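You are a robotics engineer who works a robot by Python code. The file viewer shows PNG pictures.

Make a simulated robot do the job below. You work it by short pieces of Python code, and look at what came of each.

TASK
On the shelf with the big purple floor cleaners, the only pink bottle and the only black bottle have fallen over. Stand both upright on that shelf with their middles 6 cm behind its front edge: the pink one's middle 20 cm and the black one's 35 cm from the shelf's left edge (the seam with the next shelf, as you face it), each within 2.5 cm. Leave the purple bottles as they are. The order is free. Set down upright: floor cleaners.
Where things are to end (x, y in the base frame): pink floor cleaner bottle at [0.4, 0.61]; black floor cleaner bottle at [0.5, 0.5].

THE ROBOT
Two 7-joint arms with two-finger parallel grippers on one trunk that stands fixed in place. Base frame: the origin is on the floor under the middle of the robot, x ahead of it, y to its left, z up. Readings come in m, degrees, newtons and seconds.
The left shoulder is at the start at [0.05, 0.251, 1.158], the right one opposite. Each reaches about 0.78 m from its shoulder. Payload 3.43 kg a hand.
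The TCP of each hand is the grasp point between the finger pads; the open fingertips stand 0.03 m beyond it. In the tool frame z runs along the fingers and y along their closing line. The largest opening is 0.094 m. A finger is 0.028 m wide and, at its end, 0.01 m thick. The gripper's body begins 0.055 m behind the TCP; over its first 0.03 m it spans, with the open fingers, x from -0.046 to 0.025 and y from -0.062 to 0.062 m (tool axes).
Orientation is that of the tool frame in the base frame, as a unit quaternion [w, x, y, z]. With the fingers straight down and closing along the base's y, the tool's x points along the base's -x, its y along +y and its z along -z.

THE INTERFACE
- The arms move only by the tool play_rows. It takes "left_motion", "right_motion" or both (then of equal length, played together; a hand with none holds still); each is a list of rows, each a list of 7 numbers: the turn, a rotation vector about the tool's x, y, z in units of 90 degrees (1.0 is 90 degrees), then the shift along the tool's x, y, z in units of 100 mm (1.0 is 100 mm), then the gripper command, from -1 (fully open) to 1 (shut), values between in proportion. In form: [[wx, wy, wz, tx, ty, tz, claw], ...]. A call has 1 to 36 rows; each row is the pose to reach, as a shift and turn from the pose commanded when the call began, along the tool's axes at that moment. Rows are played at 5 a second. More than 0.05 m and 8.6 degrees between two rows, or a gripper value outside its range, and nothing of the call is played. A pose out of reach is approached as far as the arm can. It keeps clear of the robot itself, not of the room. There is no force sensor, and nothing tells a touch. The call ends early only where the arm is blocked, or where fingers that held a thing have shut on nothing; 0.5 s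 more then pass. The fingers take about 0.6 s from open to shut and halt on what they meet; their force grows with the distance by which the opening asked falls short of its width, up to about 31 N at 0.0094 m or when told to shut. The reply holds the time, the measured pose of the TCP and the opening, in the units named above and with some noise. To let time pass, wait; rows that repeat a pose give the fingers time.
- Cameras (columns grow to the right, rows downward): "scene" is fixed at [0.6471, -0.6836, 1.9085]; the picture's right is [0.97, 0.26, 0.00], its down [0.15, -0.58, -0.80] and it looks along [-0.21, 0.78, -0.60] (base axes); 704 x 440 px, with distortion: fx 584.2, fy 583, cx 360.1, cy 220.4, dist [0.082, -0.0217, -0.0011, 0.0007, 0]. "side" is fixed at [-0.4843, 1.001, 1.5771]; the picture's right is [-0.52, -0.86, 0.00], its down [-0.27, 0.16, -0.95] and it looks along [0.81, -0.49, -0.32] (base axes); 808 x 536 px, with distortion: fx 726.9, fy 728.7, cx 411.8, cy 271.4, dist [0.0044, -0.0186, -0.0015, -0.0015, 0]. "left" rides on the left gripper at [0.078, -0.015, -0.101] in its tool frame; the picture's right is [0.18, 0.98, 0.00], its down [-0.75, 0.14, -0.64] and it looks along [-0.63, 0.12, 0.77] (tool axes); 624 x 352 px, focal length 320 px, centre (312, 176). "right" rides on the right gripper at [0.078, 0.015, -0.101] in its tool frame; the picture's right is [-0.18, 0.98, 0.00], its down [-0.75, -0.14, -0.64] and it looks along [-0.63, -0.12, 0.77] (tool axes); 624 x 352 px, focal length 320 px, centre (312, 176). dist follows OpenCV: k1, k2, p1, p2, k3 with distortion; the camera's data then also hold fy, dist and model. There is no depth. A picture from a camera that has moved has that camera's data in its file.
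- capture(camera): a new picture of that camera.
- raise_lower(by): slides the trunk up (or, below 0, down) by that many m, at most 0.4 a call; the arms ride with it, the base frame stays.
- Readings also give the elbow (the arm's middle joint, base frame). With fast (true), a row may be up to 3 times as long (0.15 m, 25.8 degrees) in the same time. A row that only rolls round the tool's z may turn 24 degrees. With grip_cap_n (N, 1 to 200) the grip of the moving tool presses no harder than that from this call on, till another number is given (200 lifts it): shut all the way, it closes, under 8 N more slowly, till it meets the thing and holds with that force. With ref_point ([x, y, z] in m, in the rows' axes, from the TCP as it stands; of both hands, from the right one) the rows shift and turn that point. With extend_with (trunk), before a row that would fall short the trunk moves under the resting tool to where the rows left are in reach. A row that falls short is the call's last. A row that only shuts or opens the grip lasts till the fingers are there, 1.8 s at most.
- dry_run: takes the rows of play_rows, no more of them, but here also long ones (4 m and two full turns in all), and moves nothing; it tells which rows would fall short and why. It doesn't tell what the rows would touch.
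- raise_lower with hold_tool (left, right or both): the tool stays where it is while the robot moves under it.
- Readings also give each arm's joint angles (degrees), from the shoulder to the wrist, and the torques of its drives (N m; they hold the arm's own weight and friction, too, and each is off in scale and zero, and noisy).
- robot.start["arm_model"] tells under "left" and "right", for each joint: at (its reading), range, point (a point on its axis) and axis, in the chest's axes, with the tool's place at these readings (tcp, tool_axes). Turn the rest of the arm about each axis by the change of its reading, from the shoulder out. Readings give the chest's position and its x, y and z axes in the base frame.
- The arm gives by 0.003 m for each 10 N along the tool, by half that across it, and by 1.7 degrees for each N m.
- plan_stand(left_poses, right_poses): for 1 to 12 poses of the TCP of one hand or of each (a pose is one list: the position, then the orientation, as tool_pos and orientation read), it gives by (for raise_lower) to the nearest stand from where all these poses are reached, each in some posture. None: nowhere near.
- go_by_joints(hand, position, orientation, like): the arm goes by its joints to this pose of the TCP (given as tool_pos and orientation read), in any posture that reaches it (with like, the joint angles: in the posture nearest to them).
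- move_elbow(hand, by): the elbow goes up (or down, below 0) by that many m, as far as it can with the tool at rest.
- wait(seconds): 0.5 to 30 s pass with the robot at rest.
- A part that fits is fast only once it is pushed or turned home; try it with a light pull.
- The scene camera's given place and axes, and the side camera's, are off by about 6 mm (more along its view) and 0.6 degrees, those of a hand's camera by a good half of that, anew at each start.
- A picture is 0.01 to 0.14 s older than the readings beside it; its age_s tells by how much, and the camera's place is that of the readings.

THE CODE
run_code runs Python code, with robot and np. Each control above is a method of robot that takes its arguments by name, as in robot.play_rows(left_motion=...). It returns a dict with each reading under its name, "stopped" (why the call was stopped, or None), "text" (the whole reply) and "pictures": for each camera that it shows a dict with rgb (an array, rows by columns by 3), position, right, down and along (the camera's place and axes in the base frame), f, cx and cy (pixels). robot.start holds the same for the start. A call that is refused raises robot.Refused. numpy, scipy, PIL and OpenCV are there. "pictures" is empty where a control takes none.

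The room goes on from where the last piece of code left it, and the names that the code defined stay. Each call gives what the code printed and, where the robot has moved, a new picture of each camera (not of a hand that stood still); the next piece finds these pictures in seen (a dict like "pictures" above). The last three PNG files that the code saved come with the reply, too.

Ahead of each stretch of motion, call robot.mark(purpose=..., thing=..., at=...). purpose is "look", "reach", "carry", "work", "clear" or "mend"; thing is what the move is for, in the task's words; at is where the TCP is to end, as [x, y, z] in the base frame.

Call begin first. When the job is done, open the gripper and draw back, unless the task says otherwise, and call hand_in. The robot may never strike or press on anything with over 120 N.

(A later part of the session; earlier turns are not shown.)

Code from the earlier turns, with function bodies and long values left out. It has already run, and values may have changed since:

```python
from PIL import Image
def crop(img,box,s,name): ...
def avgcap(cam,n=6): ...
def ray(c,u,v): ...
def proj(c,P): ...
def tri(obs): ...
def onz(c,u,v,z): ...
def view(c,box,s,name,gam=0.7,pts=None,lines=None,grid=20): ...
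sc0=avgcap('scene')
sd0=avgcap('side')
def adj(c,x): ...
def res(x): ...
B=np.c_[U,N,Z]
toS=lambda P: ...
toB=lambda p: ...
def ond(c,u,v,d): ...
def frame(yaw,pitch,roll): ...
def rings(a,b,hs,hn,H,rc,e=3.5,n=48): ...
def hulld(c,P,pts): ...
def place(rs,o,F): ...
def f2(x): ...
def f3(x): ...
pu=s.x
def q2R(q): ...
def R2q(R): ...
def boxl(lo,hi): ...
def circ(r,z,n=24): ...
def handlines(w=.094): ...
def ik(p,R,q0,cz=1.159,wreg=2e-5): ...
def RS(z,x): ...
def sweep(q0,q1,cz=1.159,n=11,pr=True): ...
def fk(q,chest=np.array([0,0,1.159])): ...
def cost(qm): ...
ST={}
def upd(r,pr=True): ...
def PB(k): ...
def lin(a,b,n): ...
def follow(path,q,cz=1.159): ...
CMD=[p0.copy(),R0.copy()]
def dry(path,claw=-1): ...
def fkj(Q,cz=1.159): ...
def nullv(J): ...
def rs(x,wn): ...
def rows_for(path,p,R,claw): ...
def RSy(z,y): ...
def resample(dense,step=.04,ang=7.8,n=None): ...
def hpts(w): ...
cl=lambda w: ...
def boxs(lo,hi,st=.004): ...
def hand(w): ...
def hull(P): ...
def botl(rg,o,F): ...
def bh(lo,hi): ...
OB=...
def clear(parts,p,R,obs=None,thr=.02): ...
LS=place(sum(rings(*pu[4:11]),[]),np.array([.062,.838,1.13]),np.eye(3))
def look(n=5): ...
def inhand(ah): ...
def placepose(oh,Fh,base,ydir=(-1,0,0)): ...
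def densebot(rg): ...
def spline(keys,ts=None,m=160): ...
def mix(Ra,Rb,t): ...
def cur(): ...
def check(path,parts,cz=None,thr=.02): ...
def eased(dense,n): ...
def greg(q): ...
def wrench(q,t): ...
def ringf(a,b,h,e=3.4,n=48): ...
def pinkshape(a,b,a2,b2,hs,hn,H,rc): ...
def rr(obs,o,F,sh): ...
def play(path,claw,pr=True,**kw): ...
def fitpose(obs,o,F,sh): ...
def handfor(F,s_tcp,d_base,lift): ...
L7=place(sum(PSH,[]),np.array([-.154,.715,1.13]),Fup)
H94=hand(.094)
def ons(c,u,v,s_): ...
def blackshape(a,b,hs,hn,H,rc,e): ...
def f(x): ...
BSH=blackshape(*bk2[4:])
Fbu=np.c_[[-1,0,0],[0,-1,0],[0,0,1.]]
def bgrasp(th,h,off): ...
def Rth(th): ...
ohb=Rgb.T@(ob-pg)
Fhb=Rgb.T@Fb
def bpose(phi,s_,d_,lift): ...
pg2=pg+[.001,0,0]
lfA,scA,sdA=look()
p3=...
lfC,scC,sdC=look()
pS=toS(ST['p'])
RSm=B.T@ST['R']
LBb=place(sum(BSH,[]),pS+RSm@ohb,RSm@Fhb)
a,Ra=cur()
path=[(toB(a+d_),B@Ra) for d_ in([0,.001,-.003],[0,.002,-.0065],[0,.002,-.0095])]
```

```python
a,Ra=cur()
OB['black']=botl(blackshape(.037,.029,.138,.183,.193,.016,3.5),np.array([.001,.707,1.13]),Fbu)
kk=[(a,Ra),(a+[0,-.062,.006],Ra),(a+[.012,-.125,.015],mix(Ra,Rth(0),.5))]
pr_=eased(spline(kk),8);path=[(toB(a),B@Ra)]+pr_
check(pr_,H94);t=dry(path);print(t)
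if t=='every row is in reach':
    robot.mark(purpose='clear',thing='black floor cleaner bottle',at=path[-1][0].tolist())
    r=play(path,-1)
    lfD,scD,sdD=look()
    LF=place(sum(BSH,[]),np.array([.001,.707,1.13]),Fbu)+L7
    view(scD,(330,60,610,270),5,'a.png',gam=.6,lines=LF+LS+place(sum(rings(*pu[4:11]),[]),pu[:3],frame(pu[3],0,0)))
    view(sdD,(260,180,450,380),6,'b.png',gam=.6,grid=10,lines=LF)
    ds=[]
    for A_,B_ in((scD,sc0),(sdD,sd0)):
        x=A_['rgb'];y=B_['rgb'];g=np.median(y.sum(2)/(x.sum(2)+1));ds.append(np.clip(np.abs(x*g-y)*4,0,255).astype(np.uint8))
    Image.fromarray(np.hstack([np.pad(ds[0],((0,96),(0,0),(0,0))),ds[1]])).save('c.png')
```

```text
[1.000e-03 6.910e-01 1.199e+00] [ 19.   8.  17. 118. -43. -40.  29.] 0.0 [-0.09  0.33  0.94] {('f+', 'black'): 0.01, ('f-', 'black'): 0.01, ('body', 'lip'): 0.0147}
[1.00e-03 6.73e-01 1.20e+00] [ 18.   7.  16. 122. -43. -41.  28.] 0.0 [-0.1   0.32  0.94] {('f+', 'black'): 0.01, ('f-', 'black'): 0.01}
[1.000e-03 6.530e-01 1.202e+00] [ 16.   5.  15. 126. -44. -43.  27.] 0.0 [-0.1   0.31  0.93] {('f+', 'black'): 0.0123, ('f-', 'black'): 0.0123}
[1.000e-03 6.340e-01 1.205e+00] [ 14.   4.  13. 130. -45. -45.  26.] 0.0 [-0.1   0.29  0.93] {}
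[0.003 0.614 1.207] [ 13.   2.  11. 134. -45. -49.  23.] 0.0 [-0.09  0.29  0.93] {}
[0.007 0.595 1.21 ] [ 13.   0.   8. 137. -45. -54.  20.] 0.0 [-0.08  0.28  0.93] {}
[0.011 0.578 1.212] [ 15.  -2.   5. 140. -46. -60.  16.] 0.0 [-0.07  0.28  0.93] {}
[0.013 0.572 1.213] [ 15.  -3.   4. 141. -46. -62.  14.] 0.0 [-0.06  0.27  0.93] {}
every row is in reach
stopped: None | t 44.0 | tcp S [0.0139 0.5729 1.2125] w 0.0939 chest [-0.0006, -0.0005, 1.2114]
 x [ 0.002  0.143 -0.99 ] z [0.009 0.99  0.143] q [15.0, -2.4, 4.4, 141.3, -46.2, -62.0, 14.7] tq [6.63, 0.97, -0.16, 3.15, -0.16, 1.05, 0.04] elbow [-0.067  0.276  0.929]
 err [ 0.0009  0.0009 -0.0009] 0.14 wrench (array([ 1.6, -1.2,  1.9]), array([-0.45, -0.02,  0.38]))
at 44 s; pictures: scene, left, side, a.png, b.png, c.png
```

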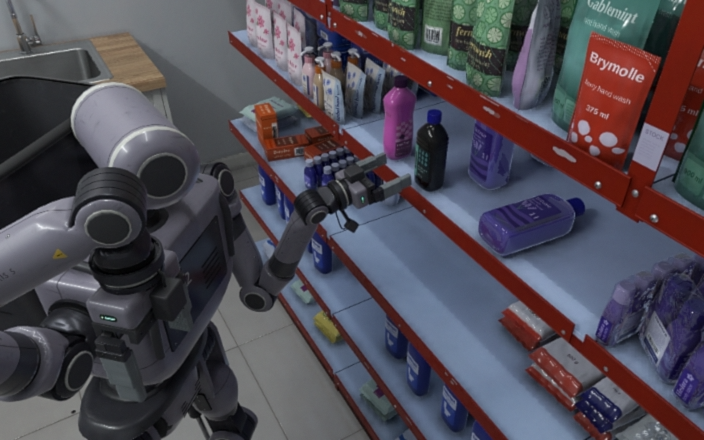

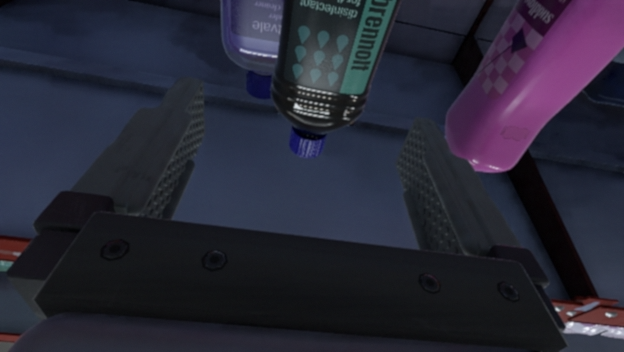

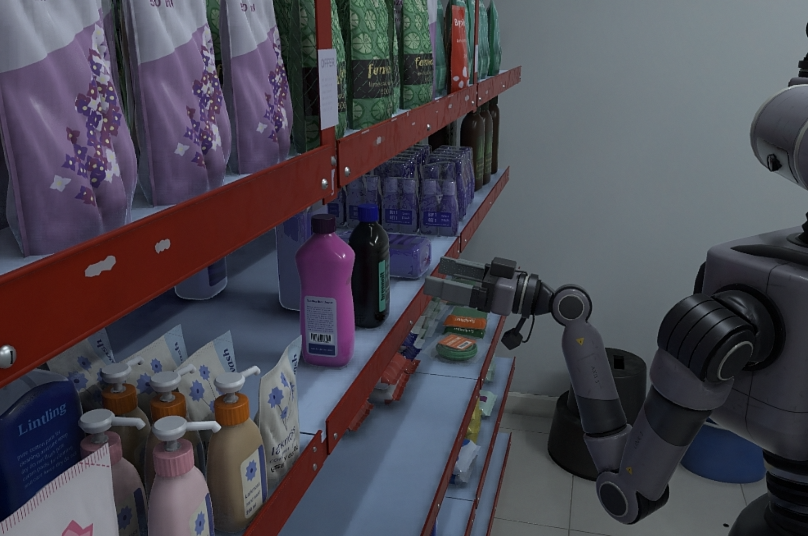

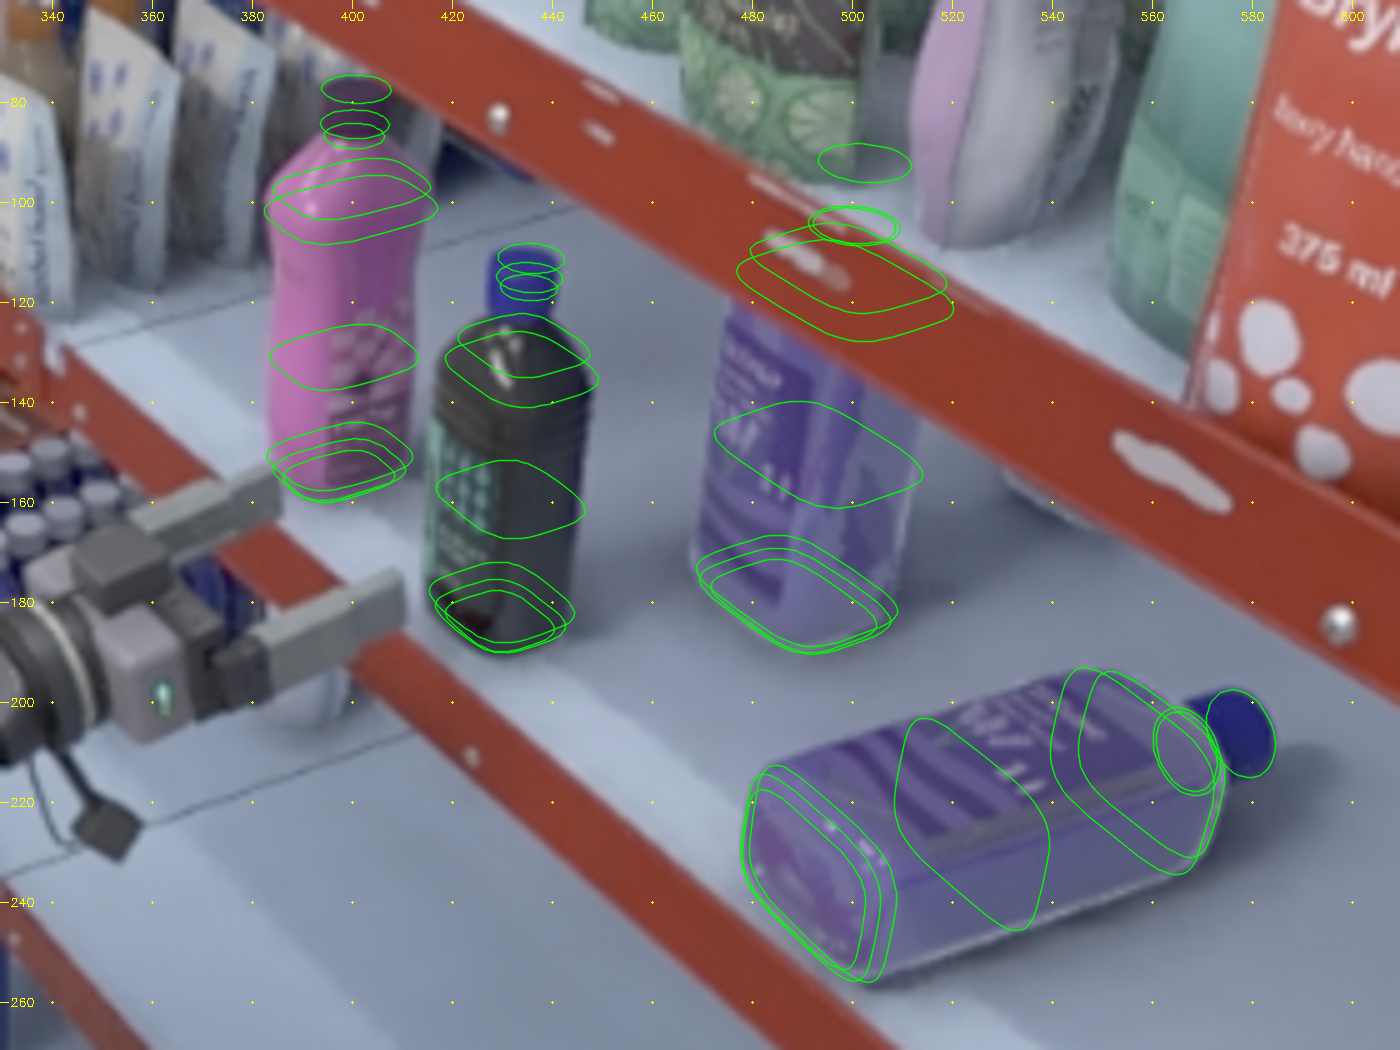

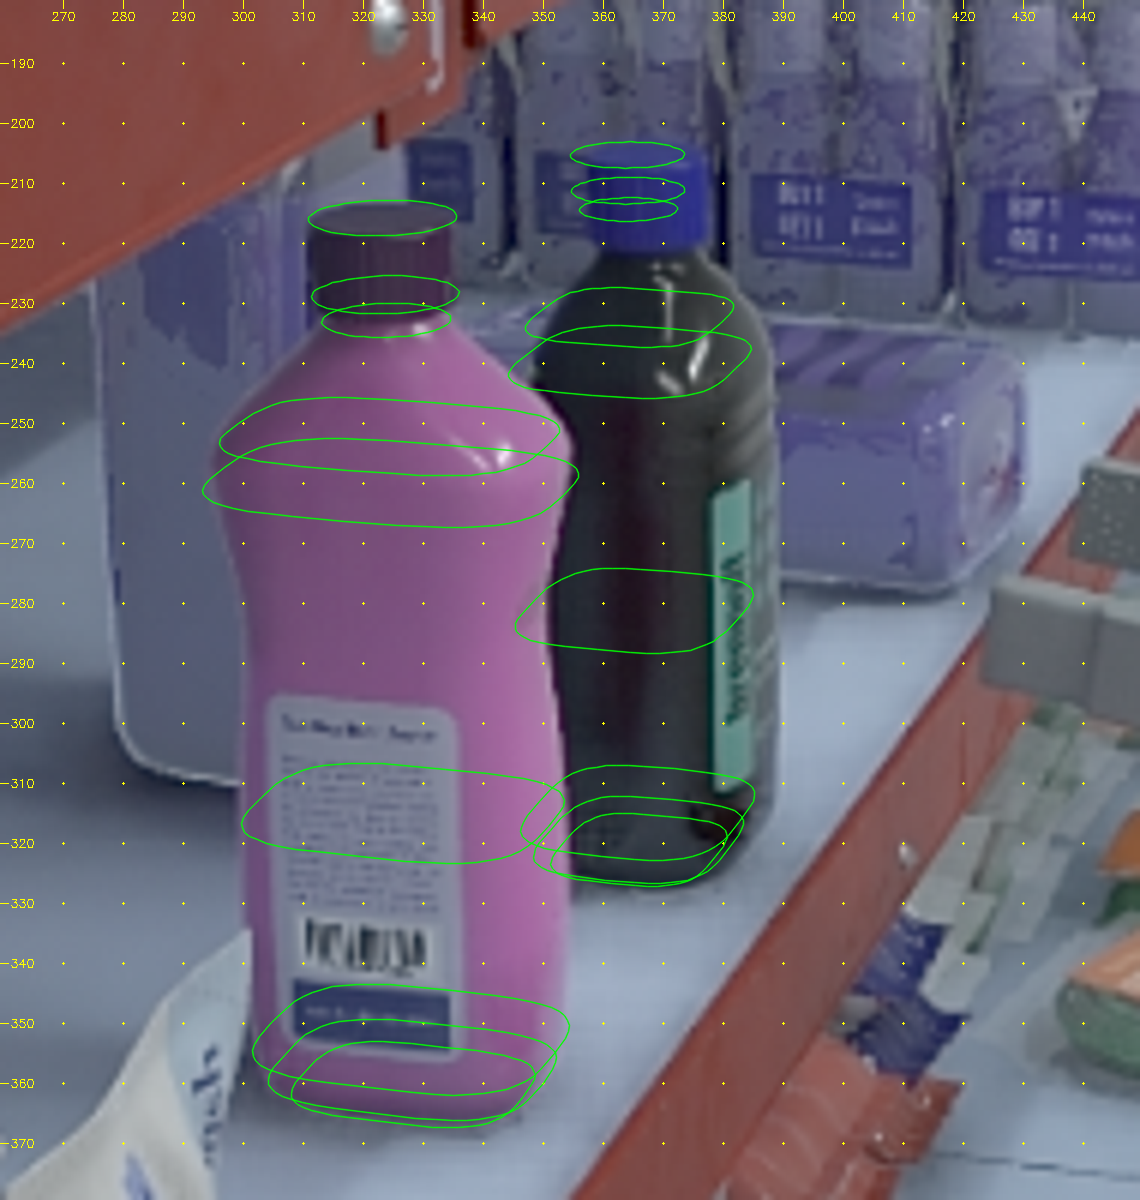

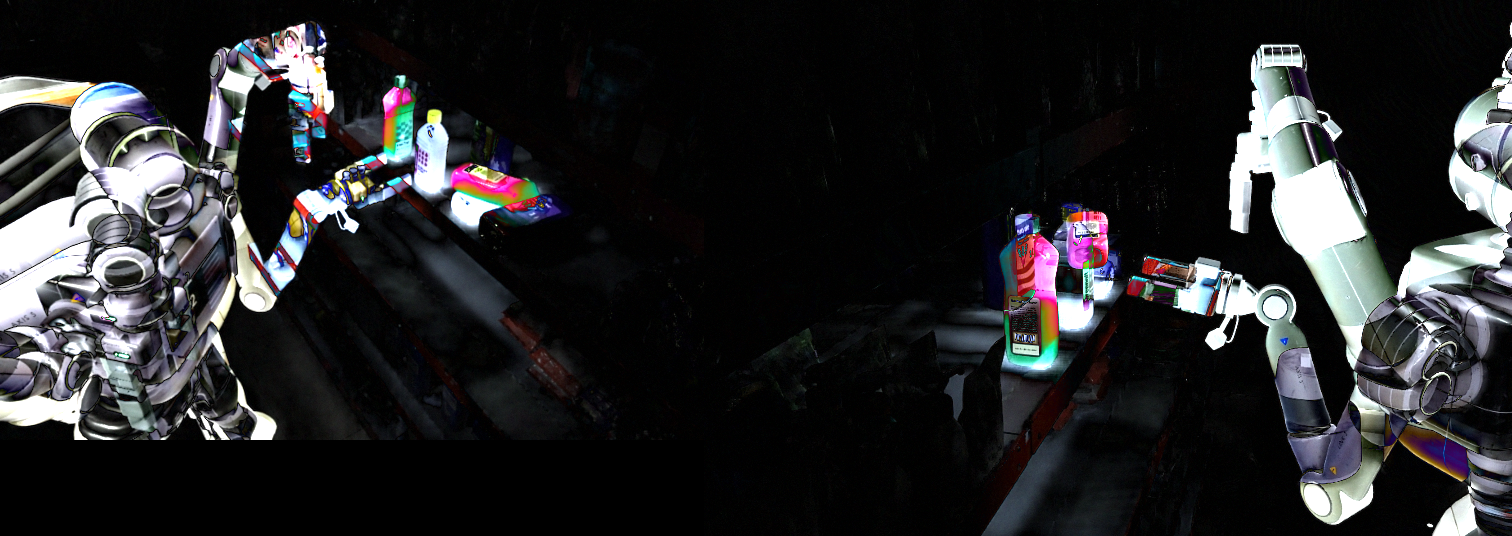

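```python
for n,a_,b_ in(('pink',(400.3,77),(322.8,216)),('black',(434.3,111.5),(367.3,205.5))):
    P,e=tri([(scD,*a_),(sdD,*b_)]);s_=toS(P);print(n,P.round(3),'from seam',round(s_[0]+.349,3),'behind edge',round(s_[1]-.650,3),np.round(e,4))
```

```text
pink [0.396 0.616 1.343] from seam 0.193 behind edge 0.065 [0. 0.]
black [0.498 0.495 1.323] from seam 0.351 behind edge 0.052 [0.0005 0.0005]
at 44 s; pictures: none, as the robot has not moved
```

Request:
hand_in()

```text
Handed in.
```

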